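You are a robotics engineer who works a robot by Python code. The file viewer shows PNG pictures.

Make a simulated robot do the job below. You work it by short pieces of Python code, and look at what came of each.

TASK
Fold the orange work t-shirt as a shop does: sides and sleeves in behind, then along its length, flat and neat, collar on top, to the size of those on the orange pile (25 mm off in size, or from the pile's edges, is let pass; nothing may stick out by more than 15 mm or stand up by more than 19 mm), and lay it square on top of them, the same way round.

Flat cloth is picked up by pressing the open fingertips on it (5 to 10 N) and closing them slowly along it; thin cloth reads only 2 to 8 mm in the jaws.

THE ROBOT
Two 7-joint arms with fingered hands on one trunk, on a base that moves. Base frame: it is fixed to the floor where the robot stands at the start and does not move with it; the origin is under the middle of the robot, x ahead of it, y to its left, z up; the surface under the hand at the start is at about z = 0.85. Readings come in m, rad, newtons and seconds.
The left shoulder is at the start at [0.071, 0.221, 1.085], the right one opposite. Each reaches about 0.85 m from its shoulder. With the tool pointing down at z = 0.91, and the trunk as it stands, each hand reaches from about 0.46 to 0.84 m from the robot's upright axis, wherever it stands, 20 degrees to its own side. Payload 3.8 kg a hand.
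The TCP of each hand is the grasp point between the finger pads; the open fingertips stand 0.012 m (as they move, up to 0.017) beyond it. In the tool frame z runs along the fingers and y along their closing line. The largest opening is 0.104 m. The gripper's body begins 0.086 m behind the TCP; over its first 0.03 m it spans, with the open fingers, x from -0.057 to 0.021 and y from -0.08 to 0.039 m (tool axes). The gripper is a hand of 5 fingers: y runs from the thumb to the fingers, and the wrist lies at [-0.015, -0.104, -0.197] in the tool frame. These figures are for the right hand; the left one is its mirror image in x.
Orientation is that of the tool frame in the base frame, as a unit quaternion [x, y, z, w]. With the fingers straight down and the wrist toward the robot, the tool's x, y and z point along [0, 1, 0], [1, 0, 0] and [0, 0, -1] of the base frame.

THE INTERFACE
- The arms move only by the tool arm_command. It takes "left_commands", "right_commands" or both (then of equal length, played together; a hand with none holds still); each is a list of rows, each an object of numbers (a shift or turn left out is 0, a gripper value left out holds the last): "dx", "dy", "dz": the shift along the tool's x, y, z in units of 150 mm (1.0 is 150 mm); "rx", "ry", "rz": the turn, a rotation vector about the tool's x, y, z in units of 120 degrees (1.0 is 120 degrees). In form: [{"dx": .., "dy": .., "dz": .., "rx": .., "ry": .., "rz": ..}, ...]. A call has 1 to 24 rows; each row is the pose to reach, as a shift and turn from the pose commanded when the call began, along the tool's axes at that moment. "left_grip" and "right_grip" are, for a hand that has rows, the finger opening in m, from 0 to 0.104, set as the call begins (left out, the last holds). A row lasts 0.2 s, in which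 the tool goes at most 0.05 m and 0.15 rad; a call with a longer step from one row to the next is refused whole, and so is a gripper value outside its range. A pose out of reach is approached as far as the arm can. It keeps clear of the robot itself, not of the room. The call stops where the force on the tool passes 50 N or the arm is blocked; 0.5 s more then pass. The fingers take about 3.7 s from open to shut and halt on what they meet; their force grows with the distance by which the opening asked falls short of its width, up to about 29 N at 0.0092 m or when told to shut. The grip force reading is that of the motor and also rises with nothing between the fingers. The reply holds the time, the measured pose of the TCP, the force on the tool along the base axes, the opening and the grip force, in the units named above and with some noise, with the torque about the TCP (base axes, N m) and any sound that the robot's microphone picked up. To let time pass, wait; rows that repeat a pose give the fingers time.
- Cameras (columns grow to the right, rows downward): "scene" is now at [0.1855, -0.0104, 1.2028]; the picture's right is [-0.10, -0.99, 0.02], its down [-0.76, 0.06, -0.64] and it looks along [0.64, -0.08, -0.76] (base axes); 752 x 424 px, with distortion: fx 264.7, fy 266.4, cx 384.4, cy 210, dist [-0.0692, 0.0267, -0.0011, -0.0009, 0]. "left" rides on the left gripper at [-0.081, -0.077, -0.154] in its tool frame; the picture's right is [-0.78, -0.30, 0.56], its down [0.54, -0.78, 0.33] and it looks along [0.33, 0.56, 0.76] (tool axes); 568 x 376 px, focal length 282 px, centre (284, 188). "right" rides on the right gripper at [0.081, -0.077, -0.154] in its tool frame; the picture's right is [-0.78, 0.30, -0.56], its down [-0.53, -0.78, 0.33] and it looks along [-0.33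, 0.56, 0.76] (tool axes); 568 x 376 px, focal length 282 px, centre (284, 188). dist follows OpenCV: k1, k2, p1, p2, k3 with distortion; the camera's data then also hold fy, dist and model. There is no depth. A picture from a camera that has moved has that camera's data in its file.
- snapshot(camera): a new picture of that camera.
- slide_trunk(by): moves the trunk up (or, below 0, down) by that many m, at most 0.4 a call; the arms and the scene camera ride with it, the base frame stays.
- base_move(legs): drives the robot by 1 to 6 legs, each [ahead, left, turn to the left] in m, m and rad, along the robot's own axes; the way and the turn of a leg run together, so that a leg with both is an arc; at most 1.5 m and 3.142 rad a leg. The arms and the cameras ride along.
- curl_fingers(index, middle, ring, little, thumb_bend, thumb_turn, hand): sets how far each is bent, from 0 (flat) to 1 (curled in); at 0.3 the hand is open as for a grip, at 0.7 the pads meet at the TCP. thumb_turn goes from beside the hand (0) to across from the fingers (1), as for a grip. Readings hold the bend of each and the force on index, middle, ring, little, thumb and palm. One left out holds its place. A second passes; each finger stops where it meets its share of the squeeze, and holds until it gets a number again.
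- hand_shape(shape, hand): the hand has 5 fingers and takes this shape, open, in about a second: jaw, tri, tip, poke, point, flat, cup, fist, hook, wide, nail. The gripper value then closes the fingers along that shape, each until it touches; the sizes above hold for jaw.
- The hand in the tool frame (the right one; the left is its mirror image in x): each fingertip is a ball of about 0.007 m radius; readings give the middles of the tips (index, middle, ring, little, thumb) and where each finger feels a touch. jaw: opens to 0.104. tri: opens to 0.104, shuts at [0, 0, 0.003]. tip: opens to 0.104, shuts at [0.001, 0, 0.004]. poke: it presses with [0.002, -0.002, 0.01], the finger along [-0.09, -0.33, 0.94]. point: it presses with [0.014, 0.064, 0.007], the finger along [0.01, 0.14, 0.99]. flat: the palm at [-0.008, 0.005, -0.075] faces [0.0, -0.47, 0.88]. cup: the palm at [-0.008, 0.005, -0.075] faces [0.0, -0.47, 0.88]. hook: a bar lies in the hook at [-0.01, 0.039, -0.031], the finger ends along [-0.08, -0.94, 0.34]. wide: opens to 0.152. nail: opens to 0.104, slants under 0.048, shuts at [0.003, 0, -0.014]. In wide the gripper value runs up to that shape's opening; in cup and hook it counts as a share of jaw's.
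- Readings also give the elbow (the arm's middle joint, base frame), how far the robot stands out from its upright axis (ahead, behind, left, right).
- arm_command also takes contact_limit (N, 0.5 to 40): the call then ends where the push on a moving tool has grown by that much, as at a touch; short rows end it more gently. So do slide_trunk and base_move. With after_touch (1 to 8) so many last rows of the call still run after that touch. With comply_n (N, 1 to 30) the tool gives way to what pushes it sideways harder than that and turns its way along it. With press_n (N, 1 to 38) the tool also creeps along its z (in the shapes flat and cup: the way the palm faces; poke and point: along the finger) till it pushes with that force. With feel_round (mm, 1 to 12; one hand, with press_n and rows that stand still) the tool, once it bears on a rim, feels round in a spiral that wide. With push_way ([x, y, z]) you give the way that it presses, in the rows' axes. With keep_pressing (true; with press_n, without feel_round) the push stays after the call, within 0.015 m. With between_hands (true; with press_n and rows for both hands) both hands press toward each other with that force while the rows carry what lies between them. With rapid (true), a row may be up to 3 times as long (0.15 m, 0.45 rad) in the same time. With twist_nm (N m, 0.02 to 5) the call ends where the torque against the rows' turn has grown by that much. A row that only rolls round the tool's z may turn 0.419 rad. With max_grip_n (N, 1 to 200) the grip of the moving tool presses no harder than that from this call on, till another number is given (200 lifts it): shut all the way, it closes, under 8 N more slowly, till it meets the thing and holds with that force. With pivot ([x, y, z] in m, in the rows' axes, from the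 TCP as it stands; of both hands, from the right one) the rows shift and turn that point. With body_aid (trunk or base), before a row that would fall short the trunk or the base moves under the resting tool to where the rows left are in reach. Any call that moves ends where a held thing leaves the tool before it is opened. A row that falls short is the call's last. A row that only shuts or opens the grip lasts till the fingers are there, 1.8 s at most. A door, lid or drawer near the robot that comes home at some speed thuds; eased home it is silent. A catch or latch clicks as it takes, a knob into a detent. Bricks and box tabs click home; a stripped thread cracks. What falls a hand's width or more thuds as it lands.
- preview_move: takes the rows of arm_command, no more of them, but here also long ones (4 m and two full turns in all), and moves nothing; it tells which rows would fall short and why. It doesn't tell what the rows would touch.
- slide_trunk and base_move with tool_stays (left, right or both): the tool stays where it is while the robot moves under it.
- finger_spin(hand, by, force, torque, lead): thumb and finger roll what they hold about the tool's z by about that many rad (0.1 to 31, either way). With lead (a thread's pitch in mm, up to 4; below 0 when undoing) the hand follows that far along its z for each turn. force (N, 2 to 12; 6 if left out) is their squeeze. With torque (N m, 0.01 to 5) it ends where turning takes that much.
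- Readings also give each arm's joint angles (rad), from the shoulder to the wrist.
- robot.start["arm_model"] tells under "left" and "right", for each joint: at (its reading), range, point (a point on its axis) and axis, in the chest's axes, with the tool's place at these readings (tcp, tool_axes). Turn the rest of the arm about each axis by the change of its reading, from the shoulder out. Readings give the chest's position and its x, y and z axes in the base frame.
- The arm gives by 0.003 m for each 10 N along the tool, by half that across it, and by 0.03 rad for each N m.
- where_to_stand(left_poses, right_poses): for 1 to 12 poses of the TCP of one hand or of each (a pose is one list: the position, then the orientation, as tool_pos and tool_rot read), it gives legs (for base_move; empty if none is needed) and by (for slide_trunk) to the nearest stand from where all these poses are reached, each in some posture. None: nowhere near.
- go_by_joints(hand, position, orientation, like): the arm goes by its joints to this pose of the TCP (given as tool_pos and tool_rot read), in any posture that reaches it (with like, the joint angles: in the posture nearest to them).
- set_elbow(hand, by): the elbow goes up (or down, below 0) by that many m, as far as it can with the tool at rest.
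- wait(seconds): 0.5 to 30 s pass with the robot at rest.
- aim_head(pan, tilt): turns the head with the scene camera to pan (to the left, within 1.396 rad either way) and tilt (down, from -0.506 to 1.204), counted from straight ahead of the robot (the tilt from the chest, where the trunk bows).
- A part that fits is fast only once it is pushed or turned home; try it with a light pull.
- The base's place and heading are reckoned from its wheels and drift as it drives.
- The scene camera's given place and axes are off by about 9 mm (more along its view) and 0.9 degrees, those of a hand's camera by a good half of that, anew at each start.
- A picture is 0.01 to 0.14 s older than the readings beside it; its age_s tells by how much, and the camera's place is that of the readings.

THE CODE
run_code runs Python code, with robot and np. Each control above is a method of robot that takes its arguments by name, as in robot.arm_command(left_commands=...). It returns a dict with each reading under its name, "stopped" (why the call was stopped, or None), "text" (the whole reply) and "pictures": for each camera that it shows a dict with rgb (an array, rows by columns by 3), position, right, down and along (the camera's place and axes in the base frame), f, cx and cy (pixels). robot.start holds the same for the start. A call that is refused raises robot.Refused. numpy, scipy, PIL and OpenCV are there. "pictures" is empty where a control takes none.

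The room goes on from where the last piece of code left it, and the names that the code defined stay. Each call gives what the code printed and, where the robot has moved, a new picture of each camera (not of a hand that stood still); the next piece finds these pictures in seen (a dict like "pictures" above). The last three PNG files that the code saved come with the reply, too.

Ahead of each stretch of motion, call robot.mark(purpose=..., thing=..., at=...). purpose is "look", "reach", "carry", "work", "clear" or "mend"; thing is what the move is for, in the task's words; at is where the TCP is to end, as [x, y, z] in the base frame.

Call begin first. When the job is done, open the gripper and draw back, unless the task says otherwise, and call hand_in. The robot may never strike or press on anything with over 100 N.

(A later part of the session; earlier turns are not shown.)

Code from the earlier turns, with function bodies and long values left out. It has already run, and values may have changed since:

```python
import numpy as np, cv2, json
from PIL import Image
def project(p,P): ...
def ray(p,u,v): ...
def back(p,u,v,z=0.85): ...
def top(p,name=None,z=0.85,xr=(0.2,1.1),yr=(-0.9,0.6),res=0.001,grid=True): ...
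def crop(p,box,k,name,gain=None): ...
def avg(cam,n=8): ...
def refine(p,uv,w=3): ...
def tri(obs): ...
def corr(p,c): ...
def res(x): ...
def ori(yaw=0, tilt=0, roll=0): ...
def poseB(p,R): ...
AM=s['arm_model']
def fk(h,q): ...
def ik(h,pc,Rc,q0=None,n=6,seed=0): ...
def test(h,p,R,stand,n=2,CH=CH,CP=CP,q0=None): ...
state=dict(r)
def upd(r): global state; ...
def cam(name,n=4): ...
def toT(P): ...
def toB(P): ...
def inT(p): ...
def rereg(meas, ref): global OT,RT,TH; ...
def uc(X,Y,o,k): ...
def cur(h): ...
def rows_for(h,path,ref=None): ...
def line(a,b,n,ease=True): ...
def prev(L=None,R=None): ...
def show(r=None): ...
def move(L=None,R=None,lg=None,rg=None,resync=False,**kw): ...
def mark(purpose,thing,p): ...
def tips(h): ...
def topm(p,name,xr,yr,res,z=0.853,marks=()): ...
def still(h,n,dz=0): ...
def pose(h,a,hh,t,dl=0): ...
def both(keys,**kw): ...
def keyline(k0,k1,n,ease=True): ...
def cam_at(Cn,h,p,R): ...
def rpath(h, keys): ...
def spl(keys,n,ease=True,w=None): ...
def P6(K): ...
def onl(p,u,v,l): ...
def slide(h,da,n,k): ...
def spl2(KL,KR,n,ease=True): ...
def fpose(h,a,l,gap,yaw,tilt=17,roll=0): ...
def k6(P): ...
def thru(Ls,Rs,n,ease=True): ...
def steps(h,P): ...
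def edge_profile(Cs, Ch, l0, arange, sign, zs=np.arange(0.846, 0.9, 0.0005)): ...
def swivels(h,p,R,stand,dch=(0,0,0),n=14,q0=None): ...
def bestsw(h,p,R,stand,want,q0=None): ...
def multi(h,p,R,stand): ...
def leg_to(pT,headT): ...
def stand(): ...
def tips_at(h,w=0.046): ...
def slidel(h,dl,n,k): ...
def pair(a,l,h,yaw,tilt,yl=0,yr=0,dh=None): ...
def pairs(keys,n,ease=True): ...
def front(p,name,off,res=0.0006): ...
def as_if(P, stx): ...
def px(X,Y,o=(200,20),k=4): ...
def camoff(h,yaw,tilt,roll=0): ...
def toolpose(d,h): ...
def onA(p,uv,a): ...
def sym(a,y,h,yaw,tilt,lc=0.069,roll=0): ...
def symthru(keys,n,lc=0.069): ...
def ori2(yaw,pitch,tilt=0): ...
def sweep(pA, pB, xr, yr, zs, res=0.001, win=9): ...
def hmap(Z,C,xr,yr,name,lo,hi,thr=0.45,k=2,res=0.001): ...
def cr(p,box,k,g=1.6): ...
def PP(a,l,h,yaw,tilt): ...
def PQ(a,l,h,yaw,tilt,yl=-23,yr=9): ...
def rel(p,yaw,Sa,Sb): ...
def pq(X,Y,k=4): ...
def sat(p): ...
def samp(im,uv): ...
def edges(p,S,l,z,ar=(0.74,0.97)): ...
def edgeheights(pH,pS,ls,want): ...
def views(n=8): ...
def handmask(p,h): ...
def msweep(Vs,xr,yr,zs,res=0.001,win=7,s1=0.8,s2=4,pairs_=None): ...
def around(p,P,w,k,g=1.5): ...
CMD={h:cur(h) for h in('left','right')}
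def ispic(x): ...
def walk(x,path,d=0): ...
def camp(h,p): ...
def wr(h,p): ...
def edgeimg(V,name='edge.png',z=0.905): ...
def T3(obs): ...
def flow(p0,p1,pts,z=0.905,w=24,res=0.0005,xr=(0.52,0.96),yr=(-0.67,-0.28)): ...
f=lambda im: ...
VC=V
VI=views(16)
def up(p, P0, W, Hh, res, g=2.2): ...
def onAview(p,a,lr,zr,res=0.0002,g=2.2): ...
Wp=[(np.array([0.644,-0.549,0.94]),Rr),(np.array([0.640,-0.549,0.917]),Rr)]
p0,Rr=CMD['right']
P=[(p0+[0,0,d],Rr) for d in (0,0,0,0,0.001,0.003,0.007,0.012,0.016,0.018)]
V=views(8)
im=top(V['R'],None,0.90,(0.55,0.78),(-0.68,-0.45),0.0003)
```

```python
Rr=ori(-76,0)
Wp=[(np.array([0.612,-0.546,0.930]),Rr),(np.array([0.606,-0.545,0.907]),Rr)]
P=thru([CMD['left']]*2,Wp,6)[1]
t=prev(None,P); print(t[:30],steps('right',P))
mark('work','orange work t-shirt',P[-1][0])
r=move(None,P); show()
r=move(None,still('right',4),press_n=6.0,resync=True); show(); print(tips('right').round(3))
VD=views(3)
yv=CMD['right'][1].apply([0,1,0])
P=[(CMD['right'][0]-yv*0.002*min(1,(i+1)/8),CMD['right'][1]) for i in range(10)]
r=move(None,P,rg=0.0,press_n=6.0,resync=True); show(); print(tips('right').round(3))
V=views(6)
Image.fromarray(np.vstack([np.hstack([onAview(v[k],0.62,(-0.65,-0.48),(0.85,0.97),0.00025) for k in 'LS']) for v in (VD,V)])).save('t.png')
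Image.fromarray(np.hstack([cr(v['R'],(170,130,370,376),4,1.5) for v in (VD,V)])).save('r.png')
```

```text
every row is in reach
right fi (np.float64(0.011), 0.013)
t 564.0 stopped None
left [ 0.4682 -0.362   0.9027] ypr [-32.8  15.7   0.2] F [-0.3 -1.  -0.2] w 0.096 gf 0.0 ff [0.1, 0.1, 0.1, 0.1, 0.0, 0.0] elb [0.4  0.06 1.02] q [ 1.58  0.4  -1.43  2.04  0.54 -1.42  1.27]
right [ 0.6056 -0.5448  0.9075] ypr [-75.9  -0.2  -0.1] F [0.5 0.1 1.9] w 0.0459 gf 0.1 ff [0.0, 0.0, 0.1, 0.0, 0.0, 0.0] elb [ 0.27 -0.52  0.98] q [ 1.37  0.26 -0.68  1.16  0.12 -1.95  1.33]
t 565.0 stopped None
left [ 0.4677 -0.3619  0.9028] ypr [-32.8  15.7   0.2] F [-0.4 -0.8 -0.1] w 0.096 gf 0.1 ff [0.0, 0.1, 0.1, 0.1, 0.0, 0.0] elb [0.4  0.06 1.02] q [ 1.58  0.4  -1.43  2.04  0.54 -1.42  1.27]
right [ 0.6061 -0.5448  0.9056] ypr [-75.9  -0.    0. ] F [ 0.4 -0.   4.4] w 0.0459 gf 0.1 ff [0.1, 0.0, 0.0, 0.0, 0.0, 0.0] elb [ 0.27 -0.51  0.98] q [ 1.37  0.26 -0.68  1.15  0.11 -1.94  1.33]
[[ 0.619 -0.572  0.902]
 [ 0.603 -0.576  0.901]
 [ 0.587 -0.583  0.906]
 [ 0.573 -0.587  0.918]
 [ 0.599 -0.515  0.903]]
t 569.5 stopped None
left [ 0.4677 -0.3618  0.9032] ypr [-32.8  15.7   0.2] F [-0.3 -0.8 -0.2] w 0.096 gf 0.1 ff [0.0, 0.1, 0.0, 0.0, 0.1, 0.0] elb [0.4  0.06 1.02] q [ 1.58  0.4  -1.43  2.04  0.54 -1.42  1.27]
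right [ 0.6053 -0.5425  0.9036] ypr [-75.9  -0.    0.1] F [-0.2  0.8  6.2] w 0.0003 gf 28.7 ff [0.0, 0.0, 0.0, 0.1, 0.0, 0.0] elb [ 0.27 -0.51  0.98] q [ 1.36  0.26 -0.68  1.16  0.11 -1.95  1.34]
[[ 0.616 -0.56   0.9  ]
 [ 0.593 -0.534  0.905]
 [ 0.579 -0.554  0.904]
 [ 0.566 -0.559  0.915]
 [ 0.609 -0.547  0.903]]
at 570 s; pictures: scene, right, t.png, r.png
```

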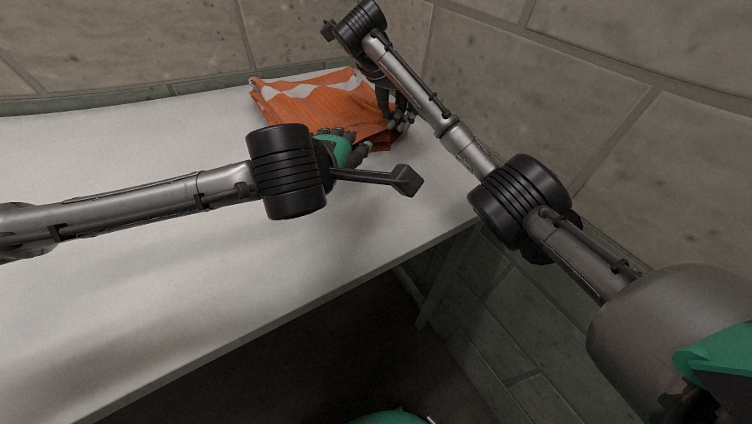

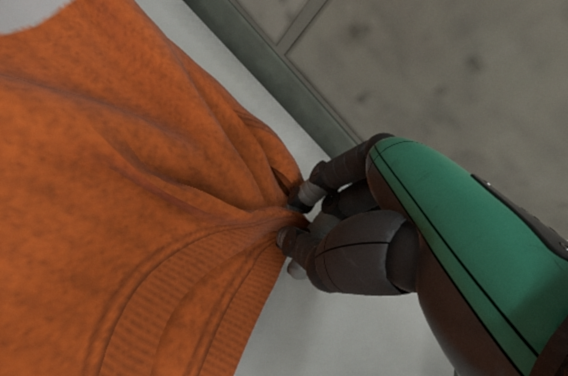

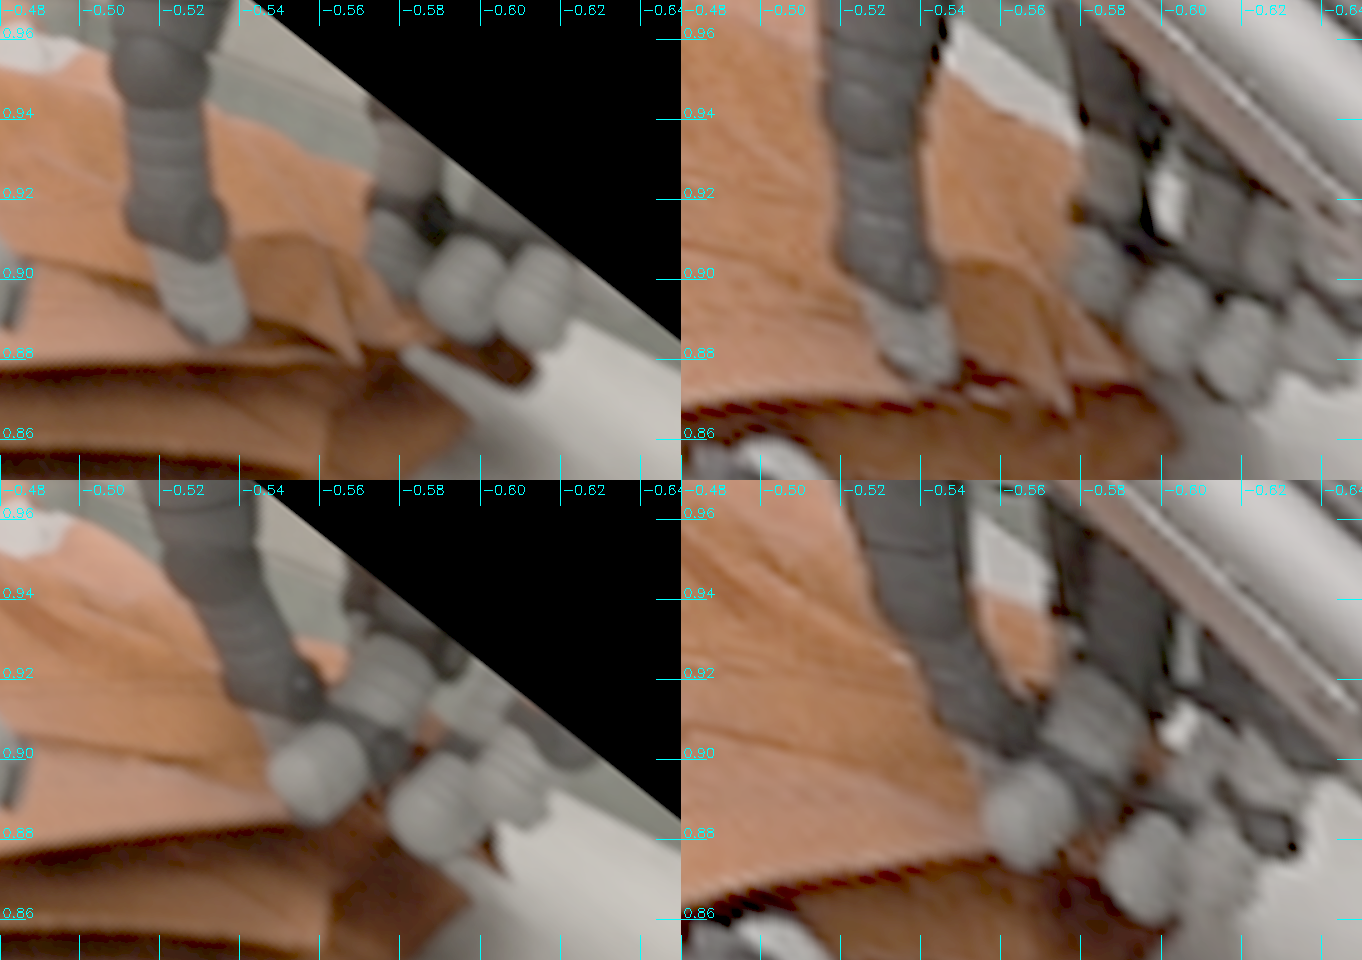

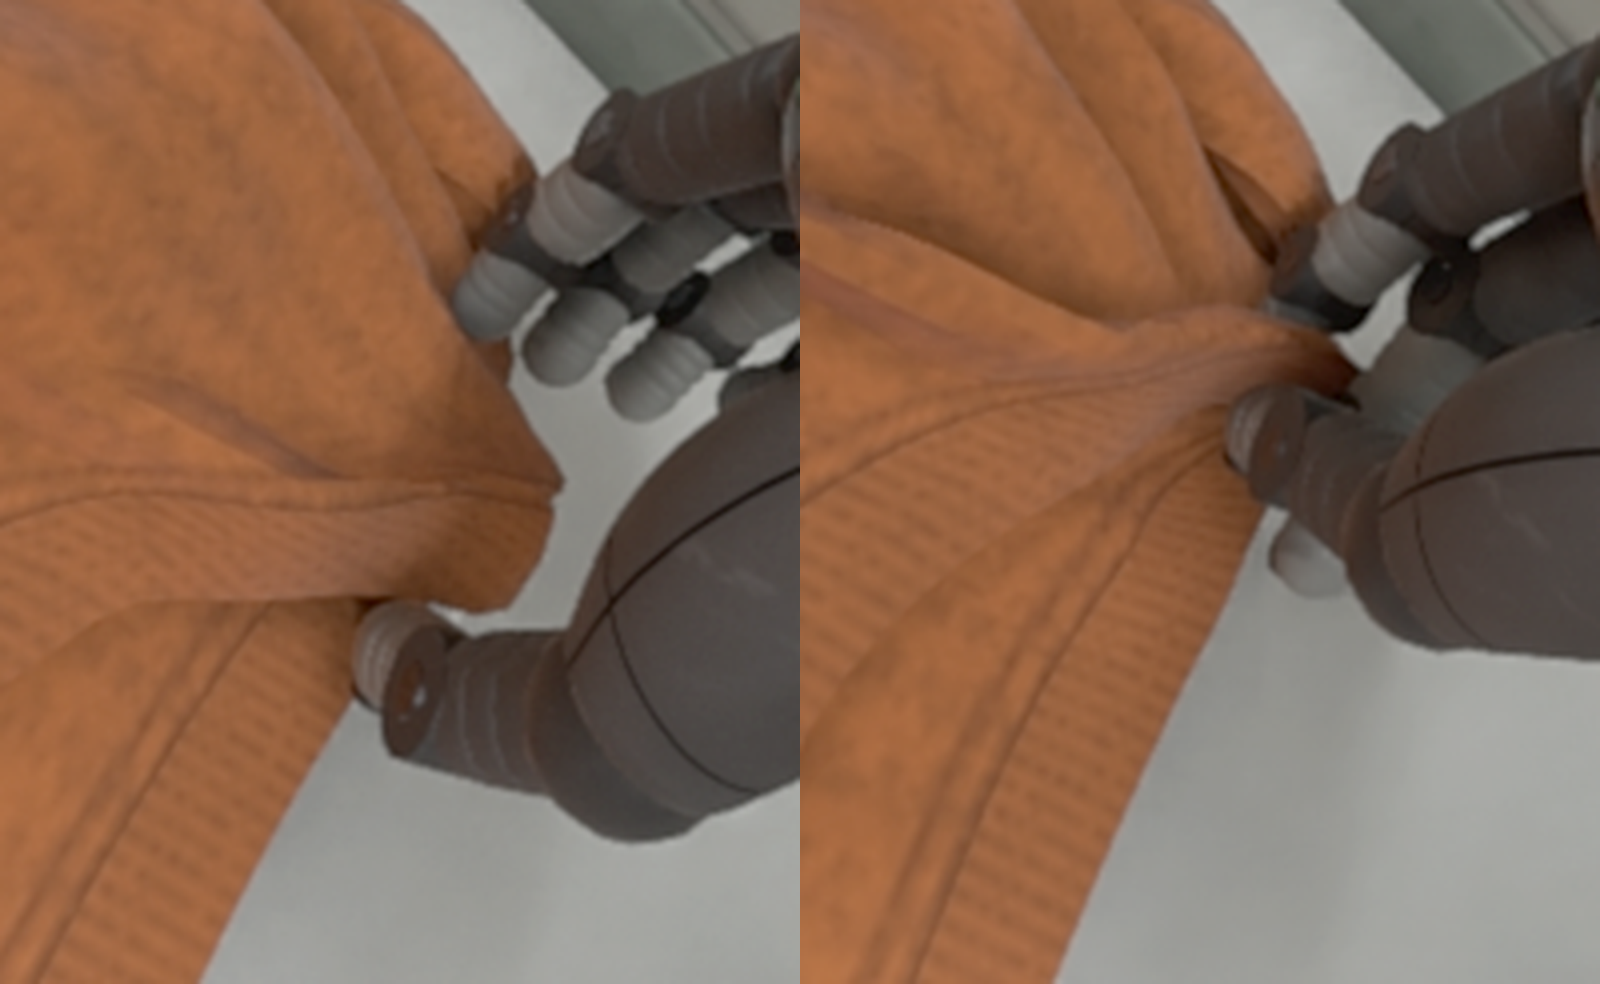

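```python
VK=V
p0,Rr=CMD['right']
P=[(p0+np.array([0.3*d*d/0.07,0.05*d,d]),Rr) for d in (0.003,0.009,0.018,0.028,0.039,0.050,0.060,0.068,0.072)]
mark('work','orange work t-shirt',P[-1][0])
r=move(None,P,resync=True); show()
V=views(10)
Image.fromarray(np.hstack([onAview(V[k],0.63,(-0.65,-0.44),(0.85,0.99),0.0003) for k in 'LS'])).save('t.png')
Image.fromarray(cr(V['S'],(235,50,430,170),7,1.6)).save('s.png')
```

```text
t 572.0 stopped None
left [ 0.4684 -0.3621  0.9029] ypr [-32.8  15.7   0.2] F [-0.3 -0.6 -0.1] w 0.096 gf 0.0 ff [0.1, 0.0, 0.0, 0.0, 0.0, 0.0] elb [0.4  0.06 1.02] q [ 1.58  0.4  -1.43  2.04  0.54 -1.42  1.27]
right [ 0.6276 -0.5393  0.973 ] ypr [-75.9  -0.2  -0.1] F [0.2 0.1 0.2] w 0.0 gf 29.1 ff [0.0, 0.1, 0.0, 0.1, 0.1, 0.0] elb [ 0.29 -0.49  1.04] q [ 1.57  0.16 -0.67  0.94  0.1  -1.95  1.26]
at 572 s; pictures: scene, right, t.png, s.png
```

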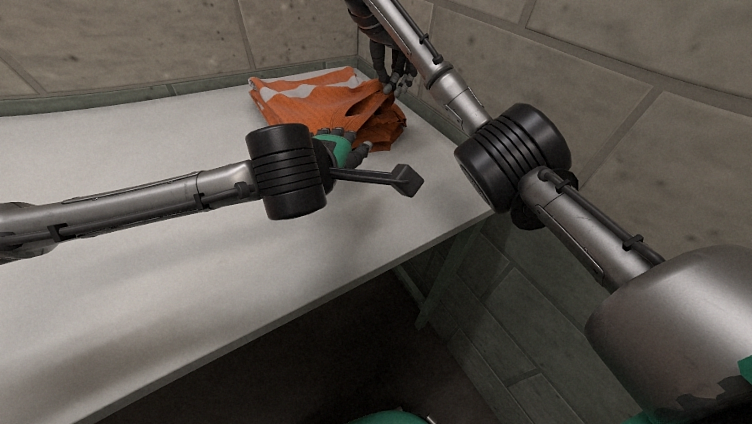

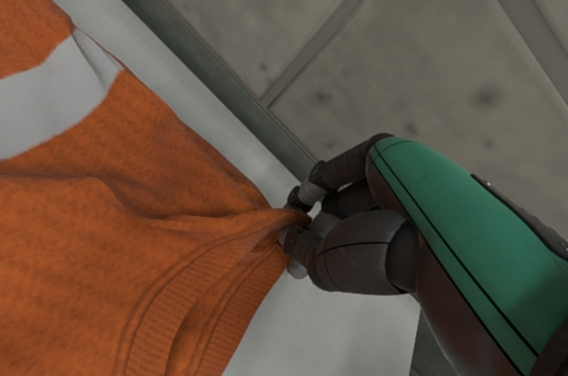

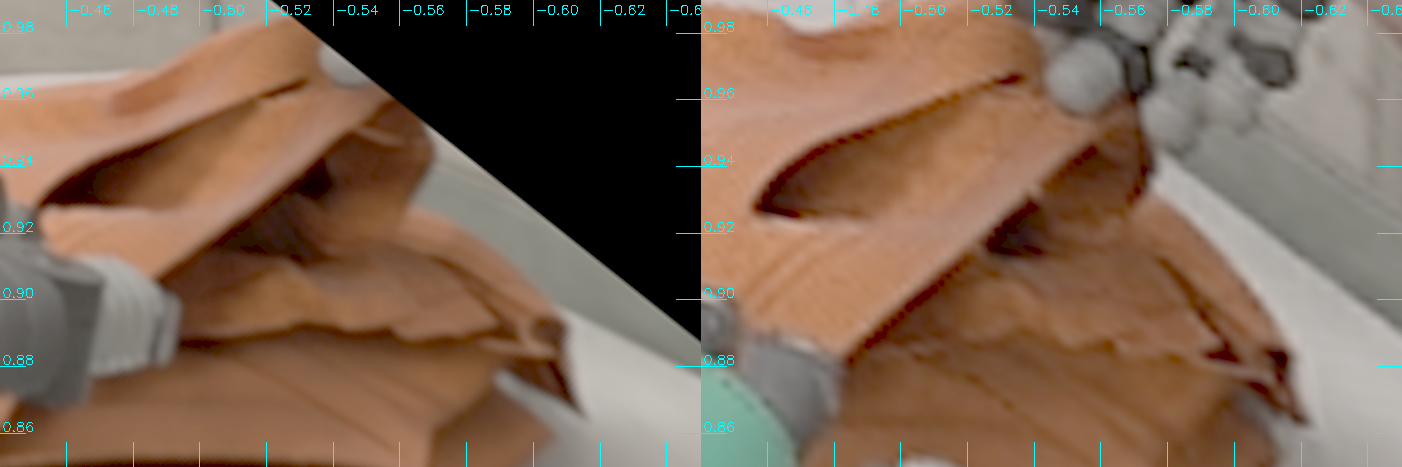

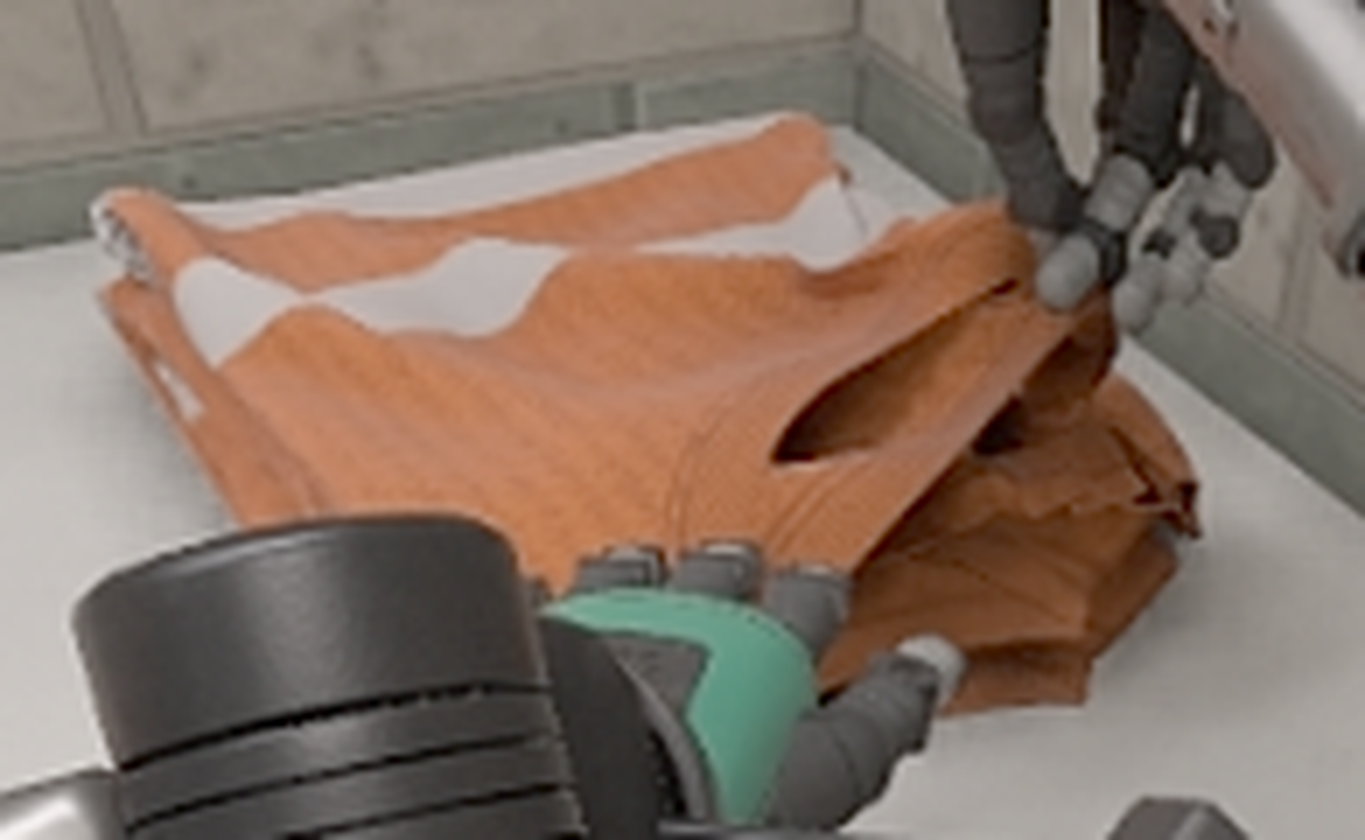

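```python
VL=V
print(np.round(AM['right']['range'],2).tolist(), np.round(AM['left']['range'],2).tolist())
mark('work','orange work t-shirt',CMD['right'][0])
r=upd(robot.set_elbow(hand='right',by=0.11)); CMD['right']=cur('right'); show()
for yw,tl in((-25,20),(-35,20),(-15,22)):
    p=fpose('left',0.665,-0.625,0.055,yw,tl,-15)
    print(yw,tl,wr('left',p).round(3),camp('left',p).round(3),prev([p])[:150])
```

```text
[[-1.15, 2.97], [-0.4, 2.57], [-2.57, 2.57], [0.03, 2.51], [-2.86, 2.86], [-2.01, 2.01], [-3.0, 3.0]] [[-1.15, 2.97], [-0.4, 2.57], [-2.57, 2.57], [0.03, 2.51], [-2.86, 2.86], [-2.01, 2.01], [-3.0, 3.0]]
t 574.0 stopped None
left [ 0.4681 -0.3618  0.9028] ypr [-32.8  15.7   0.2] F [-0.  -0.8 -0.4] w 0.096 gf 0.0 ff [0.0, 0.0, 0.0, 0.0, 0.0, 0.1] elb [0.4  0.06 1.02] q [ 1.58  0.4  -1.43  2.04  0.54 -1.42  1.27]
right [ 0.6278 -0.5396  0.9725] ypr [-76.   -0.2   0.1] F [0.6 0.  0.3] w 0.0 gf 29.3 ff [0.0, 0.0, 0.1, 0.0, 0.1, 0.0] elb [ 0.27 -0.53  1.14] q [ 2.04  0.34 -1.76  0.94  1.18 -1.68  1.63]
-25 20 [ 0.454 -0.472  1.01 ] [ 0.439 -0.58   1.003] left hand would fall short: row 1 (row 1: joint 2 at its end (1 is at the shoulder); short by 0.005 m and 0.0 rad; the last pose is in reach with the 
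-35 20 [ 0.484 -0.438  1.01 ] [ 0.45  -0.541  1.003] every row is in reach
left fingertips at the last pose, as now bent (base frame): [[0.375, -0.821, 0.925], [0.399, -0.82, 0.919], [0.414, -0.802, 0.91
-15 22 [ 0.428 -0.51   1.001] [ 0.432 -0.619  0.995] left hand would fall short: row 1 (row 1: joint 2 at its end (1 is at the shoulder); short by 0.035 m and 0.052 rad; no clear posture reaches the last
at 574 s; pictures: scene
```

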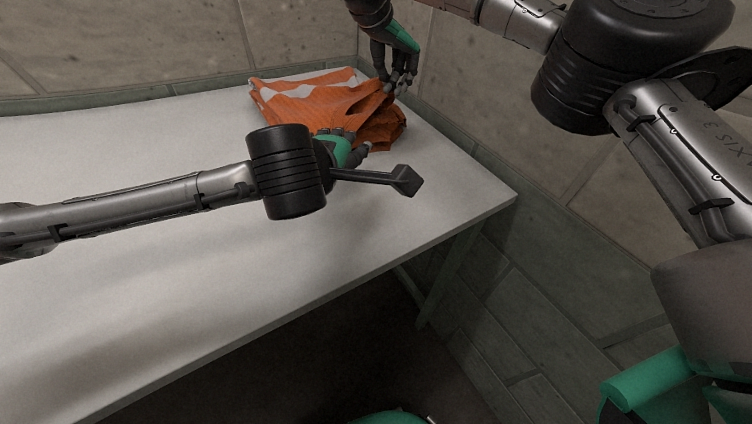

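```python
pR=(CMD['right'][0]+[0.024,0.014,0.020],CMD['right'][1])
Wp=[fpose('left',0.555,-0.52,0.075,-34,19),fpose('left',0.585,-0.605,0.080,-35,21)]
L,R=thru(Wp,[((CMD['right'][0]+pR[0])/2,pR[1]),pR],11)
t=prev(L,R); print(t[:40],steps('left',L),steps('right',R))
print(wr('left',L[-1]).round(3),camp('left',L[-1]).round(3),wr('right',pR).round(3))
if t.startswith('every'):
    mark('reach','hem flap of the orange work t-shirt',L[-1][0])
    r=move(L,R); show()
    r=upd(robot.curl_fingers(index=0.15,middle=0.15,hand='left')); print(np.round(state['left_fingertips'],3)); print(tips('left').round(3)); print(tips('right').round(3))
    V=views(10)
    Image.fromarray(np.hstack([onAview(V[k],0.63,(-0.67,-0.46),(0.85,0.99),0.0003) for k in 'LS'])).save('t.png')
    Image.fromarray(cr(V['L'],(130,20,400,250),5,1.9)).save('l.png')
```

```text
every row is in reach
left fingertips at (np.float64(0.023), 0.011) (np.float64(0.004), 0.0)
[ 0.375 -0.453  1.037] [ 0.353 -0.555  1.006] [ 0.612 -0.429  1.19 ]
t 576.9 stopped None
left [ 0.5039 -0.5619  0.8889] ypr [-35.1  20.8   0.4] F [-0.1 -0.8  0.2] w 0.096 gf 0.1 ff [0.1, 0.0, 0.0, 0.0, 0.0, 0.1] elb [ 0.36 -0.12  1.04] q [ 1.64 -0.24 -1.53  1.15  0.48 -1.11  1.24]
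right [ 0.6523 -0.5255  0.9924] ypr [-76.   -0.2   0.1] F [0.  0.  0.3] w 0.0 gf 29.4 ff [0.0, 0.0, 0.0, 0.0, 0.0, 0.0] elb [ 0.29 -0.48  1.15] q [ 2.04  0.17 -1.75  0.66  1.18 -1.66  1.51]
[[-0.009  0.08  -0.009]
 [ 0.011  0.088 -0.004]
 [ 0.032  0.098 -0.024]
 [ 0.055  0.075 -0.036]
 [-0.041  0.056 -0.047]]
[[ 0.557 -0.61   0.926]
 [ 0.576 -0.599  0.924]
 [ 0.59  -0.583  0.946]
 [ 0.582 -0.55   0.95 ]
 [ 0.51  -0.616  0.952]]
[[ 0.662 -0.543  0.988]
 [ 0.641 -0.518  0.995]
 [ 0.626 -0.537  0.993]
 [ 0.613 -0.542  1.004]
 [ 0.657 -0.53   0.993]]
at 578 s; pictures: scene, right, left, t.png, l.png
```

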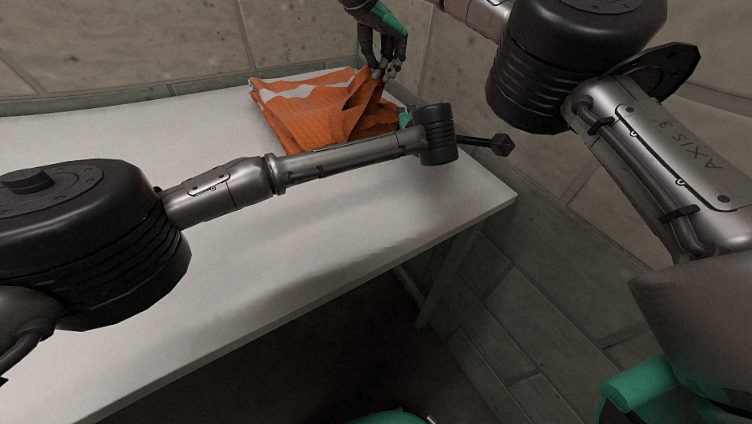

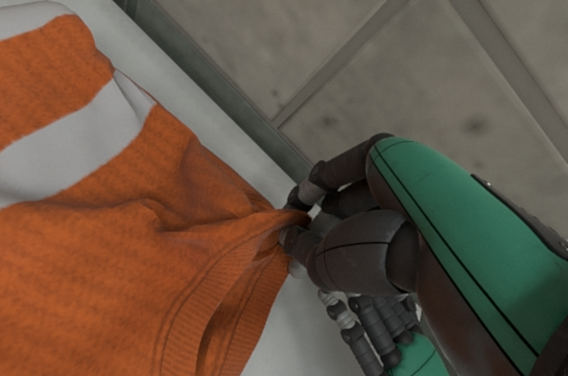

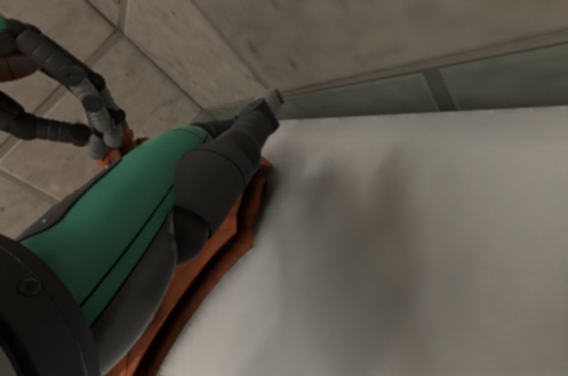

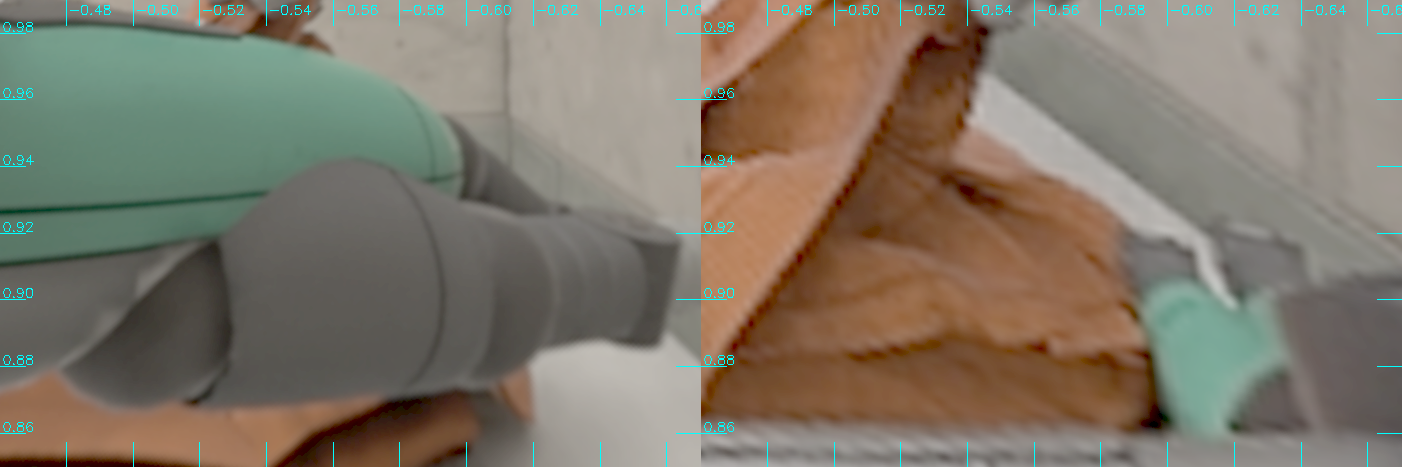

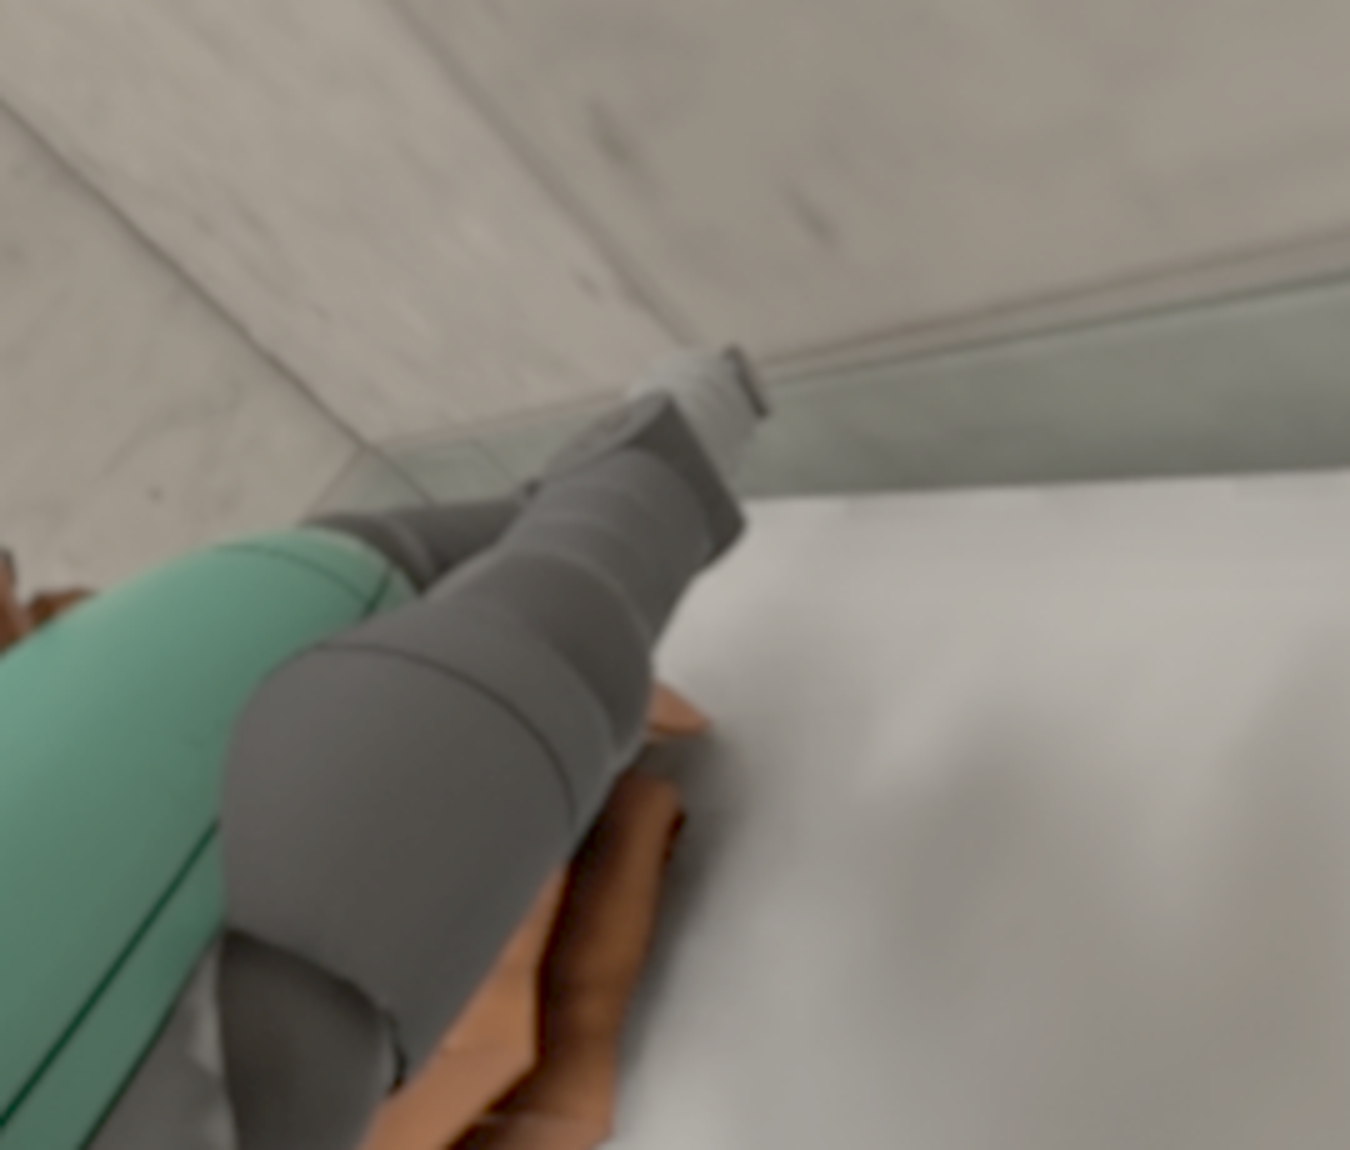

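```python
VM=V
ims=[]
for p in (VL['L'],VL['S'],VM['S']):
    im=top(p,None,0.897,(0.58,0.78),(-0.66,-0.48),0.00035)
    ims.append((255*(im/255.)**(1/2.0)).astype('u1'))
Image.fromarray(np.hstack(ims)).save('t.png')
Image.fromarray(up(VL['L'],(0.65,-0.58,0.90),0.14,0.10,0.0001)).save('l.png')
```

```text
at 578 s; pictures: t.png, l.png
```

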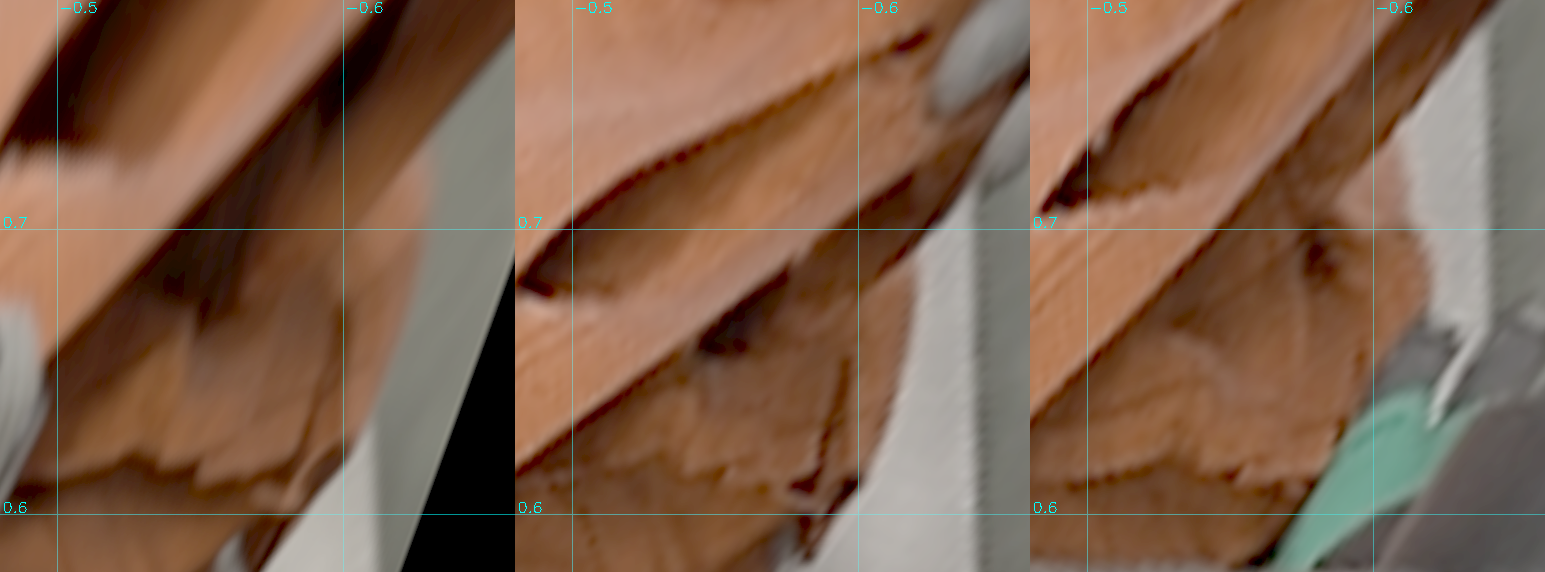

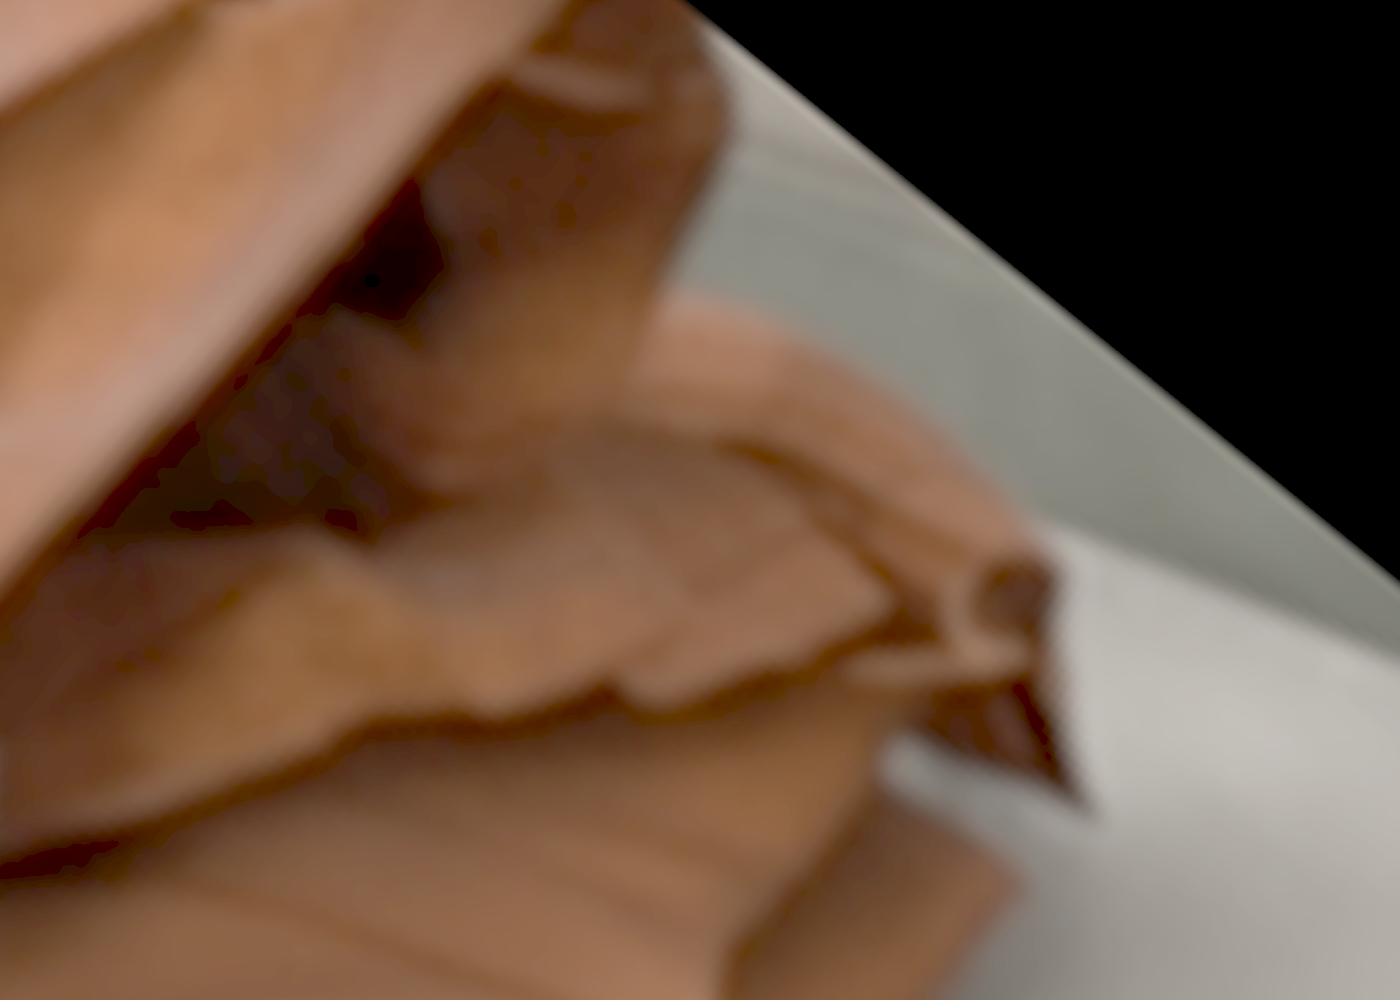

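```python
TM=np.array(state['left_fingertips'][1])
def mp(a,l,z,yaw=-42,tilt=20,roll=0):
    R=ori(yaw,tilt,roll); return (np.array([a,l,z+0.0095])-R.apply(TM),R)
Wp=[mp(0.622,-0.634,0.917,-39),mp(0.662,-0.644,0.903),mp(0.670,-0.641,0.885)]
P1=thru(Wp,[CMD['right']]*3,9)[0]
keep=CMD['left']; CMD['left']=P1[-1]
Wq=[mp(0.670,-0.623,0.890),mp(0.669,-0.606,0.900),mp(0.667,-0.590,0.905),mp(0.665,-0.572,0.905),mp(0.664,-0.562,0.905)]
P2=thru(Wq,[CMD['right']]*5,12)[0]; CMD['left']=keep
t=prev(P1+P2); print(t[:300],steps('left',P1+P2)); print(wr('left',P1[-1]).round(3),wr('left',P2[-1]).round(3))
if t.startswith('every'):
    mark('reach','hem flap of the orange work t-shirt',P1[-1][0])
    r=move(P1); show(); print(tips('left').round(3))
    V=views(6)
    Image.fromarray(cr(V['S'],(330,60,450,150),10,1.8)).save('s.png')
    Image.fromarray(cr(V['L'],(130,20,400,250),4,1.9)).save('l.png')
```

```text
left hand would fall short: row 5, 6, 7, 8, 9, 10, 11, 12 (row 5: joint 2 at its end (1 is at the shoulder); short by 0.008 m and 0.017 rad; another posture of the arm reaches the last pose; with body_aid the robot looks for a place from which the rows are in reach)
left fingertips at the last pose, (np.float64(0.018), 0.024)
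[ 0.49  -0.473  1.01 ] [ 0.484 -0.394  1.03 ]
at 578 s; pictures: scene
```

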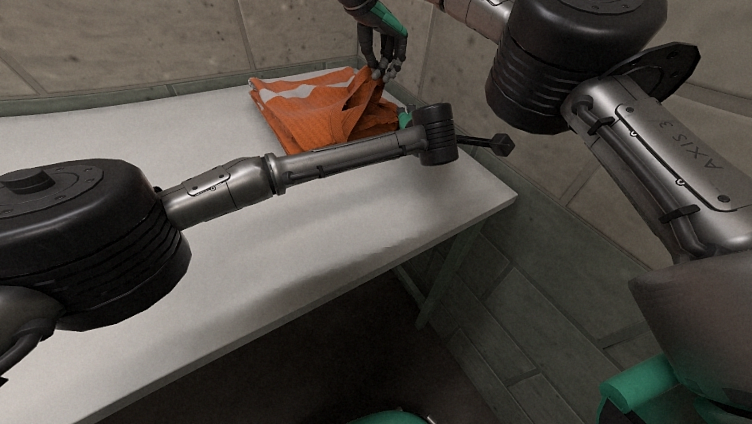

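```python
def plan(yw,tl,rl,A=0.670):
    Wp=[mp(A-0.048,-0.630,0.917,(yw-35)/2-2,tl,rl*.6),mp(A-0.008,-0.644,0.903,yw,tl,rl),mp(A,-0.641,0.885,yw,tl,rl)]
    P1=thru(Wp,[CMD['right']]*3,9)[0]
    keep=CMD['left']; CMD['left']=P1[-1]
    Wq=[mp(A+da,l,z,yw,tl,rl) for da,l,z in((0,-0.623,0.890),(-.001,-0.606,0.900),(-.003,-0.590,0.905),(-.005,-0.572,0.905),(-.006,-0.562,0.905))]
    P2=thru(Wq,[CMD['right']]*5,12)[0]; CMD['left']=keep
    return P1,P2
TL=np.array(state['left_fingertips'])
for yw,tl,rl in((-48,20,0),(-54,20,0),(-44,20,-8),(-48,20,-6),(-48,26,0)):
    P1,P2=plan(yw,tl,rl); t=prev(P1+P2); print(yw,tl,rl,t[:130].split('\n')[0],wr('left',P1[-1]).round(3)); print('   ',(P1[-1][1].apply(TL-TM)*1000).round().tolist())
```

```text
-48 20 0 left hand would fall short: row 7, 8, 9, 10, 11 (row 7: joint 2 at its end (1 is at the shoulder); short by 0.015 m and 0.017 rad; [ 0.508 -0.455  1.01 ]
    [[-21.0, -6.0, 2.0], [0.0, 0.0, 0.0], [17.0, 12.0, 22.0], [17.0, 46.0, 26.0], [-68.0, -2.0, 29.0]]
-54 20 0 left hand would fall short: row 7, 8, 9, 10 (row 7: joint 2 at its end (1 is at the shoulder); short by 0.008 m and 0.017 rad; ano [ 0.528 -0.439  1.01 ]
    [[-21.0, -4.0, 2.0], [0.0, 0.0, 0.0], [18.0, 10.0, 22.0], [22.0, 44.0, 26.0], [-68.0, 5.0, 29.0]]
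-44 20 -8 left hand would fall short: row 7, 8, 9, 10 (row 7: joint 2 at its end (1 is at the shoulder); short by 0.011 m and 0.017 rad; ano [ 0.515 -0.448  1.008]
    [[-20.0, -6.0, 5.0], [0.0, 0.0, 0.0], [19.0, 14.0, 19.0], [18.0, 49.0, 20.0], [-65.0, -1.0, 36.0]]
-48 20 -6 left hand would fall short: row 7, 8, 9, 10 (row 7: joint 2 at its end (1 is at the shoulder); short by 0.008 m and 0.017 rad; ano [ 0.523 -0.442  1.009]
    [[-21.0, -5.0, 4.0], [0.0, 0.0, 0.0], [19.0, 13.0, 20.0], [21.0, 47.0, 22.0], [-66.0, 2.0, 34.0]]
-48 26 0 left hand would fall short: row 8, 9 (row 8: joint 2 at its end (1 is at the shoulder); short by 0.01 m and 0.0 rad; another postu [ 0.501 -0.447  0.984]
    [[-21.0, -6.0, 1.0], [0.0, 0.0, 0.0], [15.0, 14.0, 22.0], [15.0, 48.0, 24.0], [-70.0, -0.0, 25.0]]
at 578 s; pictures: scene
```

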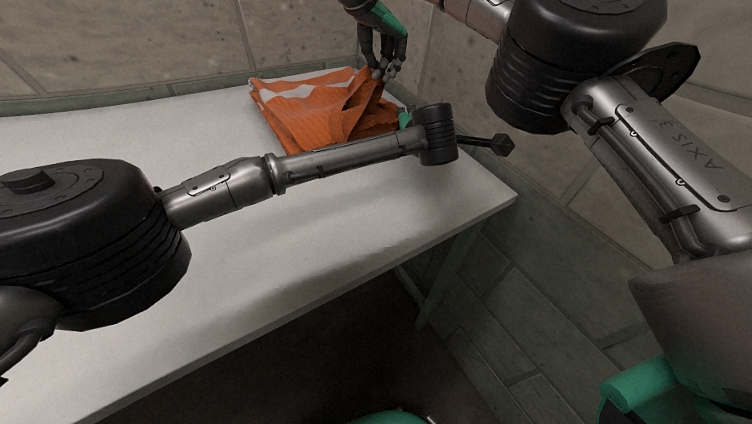

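```python
lg=leg_to((0.040,-0.178),np.radians(-20.5)); print(lg)
mark('reach','hem flap of the orange work t-shirt',mp(0.670,-0.641,0.885,-38)[0])
r=upd(robot.base_move(legs=[lg],tool_stays='both')); CMD={h:cur(h) for h in('left','right')}; show(); print(stand())
P1,P2=plan(-38,20,0); t=prev(P1+P2); print(t[:200],steps('left',P1+P2))
if t.startswith('every'):
    r=move(P1); show(); print(tips('left').round(3))
V=views(6)
Image.fromarray(up(V['S'],(0.66,-0.57,0.92),0.26,0.18,0.0002,1.8)).save('s.png')
Image.fromarray(cr(V['L'],(130,20,400,250),4,1.9)).save('l.png')
```

```text
[0.04758542031748343, 0.002120347896749821, -0.12594074645200237]
t 579.8 stopped None
left [ 0.5058 -0.5592  0.8884] ypr [-34.5  20.8   0. ] F [-0.  -0.5 -0.3] w 0.0402 gf 0.1 ff [0.0, 0.0, 0.0, 0.0, 0.0, 0.1] elb [ 0.44 -0.13  1.03] q [ 1.63 -0.03 -1.54  1.48  0.42 -1.32  1.39]
right [ 0.6538 -0.5223  0.9922] ypr [-75.8  -0.1  -0.2] F [ 0.4 -0.4  0.3] w 0.0 gf 29.0 ff [0.1, 0.0, 0.1, 0.0, 0.1, 0.0] elb [ 0.3  -0.51  1.16] q [ 2.06  0.12 -1.74  0.84  1.21 -1.71  1.61]
(0.04250369086280818, -0.17528832903138875, -20.102324521629864)
every row is in reach
left fingertips at the last pose, as now bent (base frame): [[0.398, -0.762, 0.916], [0.419, -0.758, 0.913], [0.44, -0.752, 0.937], [0.445, -0.718, 0.94], [0.353, -0.749, 0.944]] (np.float64(0.018), 0.022)
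t 582.5 stopped None
left [ 0.5992 -0.5998  0.8604] ypr [-37.9  20.1   0. ] F [-0.2 -0.7 -0.2] w 0.0402 gf 0.0 ff [0.0, 0.1, 0.0, 0.0, 0.0, 0.0] elb [ 0.42 -0.16  1.03] q [ 1.61 -0.16 -1.52  0.98  0.5  -0.94  1.14]
right [ 0.6535 -0.5226  0.9923] ypr [-75.8  -0.1  -0.2] F [ 0.1 -0.2  0.2] w 0.0 gf 28.5 ff [0.0, 0.1, 0.0, 0.0, 0.1, 0.1] elb [ 0.3  -0.51  1.15] q [ 2.07  0.12 -1.74  0.84  1.21 -1.71  1.61]
[[ 0.65  -0.651  0.896]
 [ 0.667 -0.64   0.892]
 [ 0.684 -0.626  0.916]
 [ 0.679 -0.592  0.92 ]
 [ 0.603 -0.655  0.924]]
at 583 s; pictures: scene, left, s.png, l.png
```

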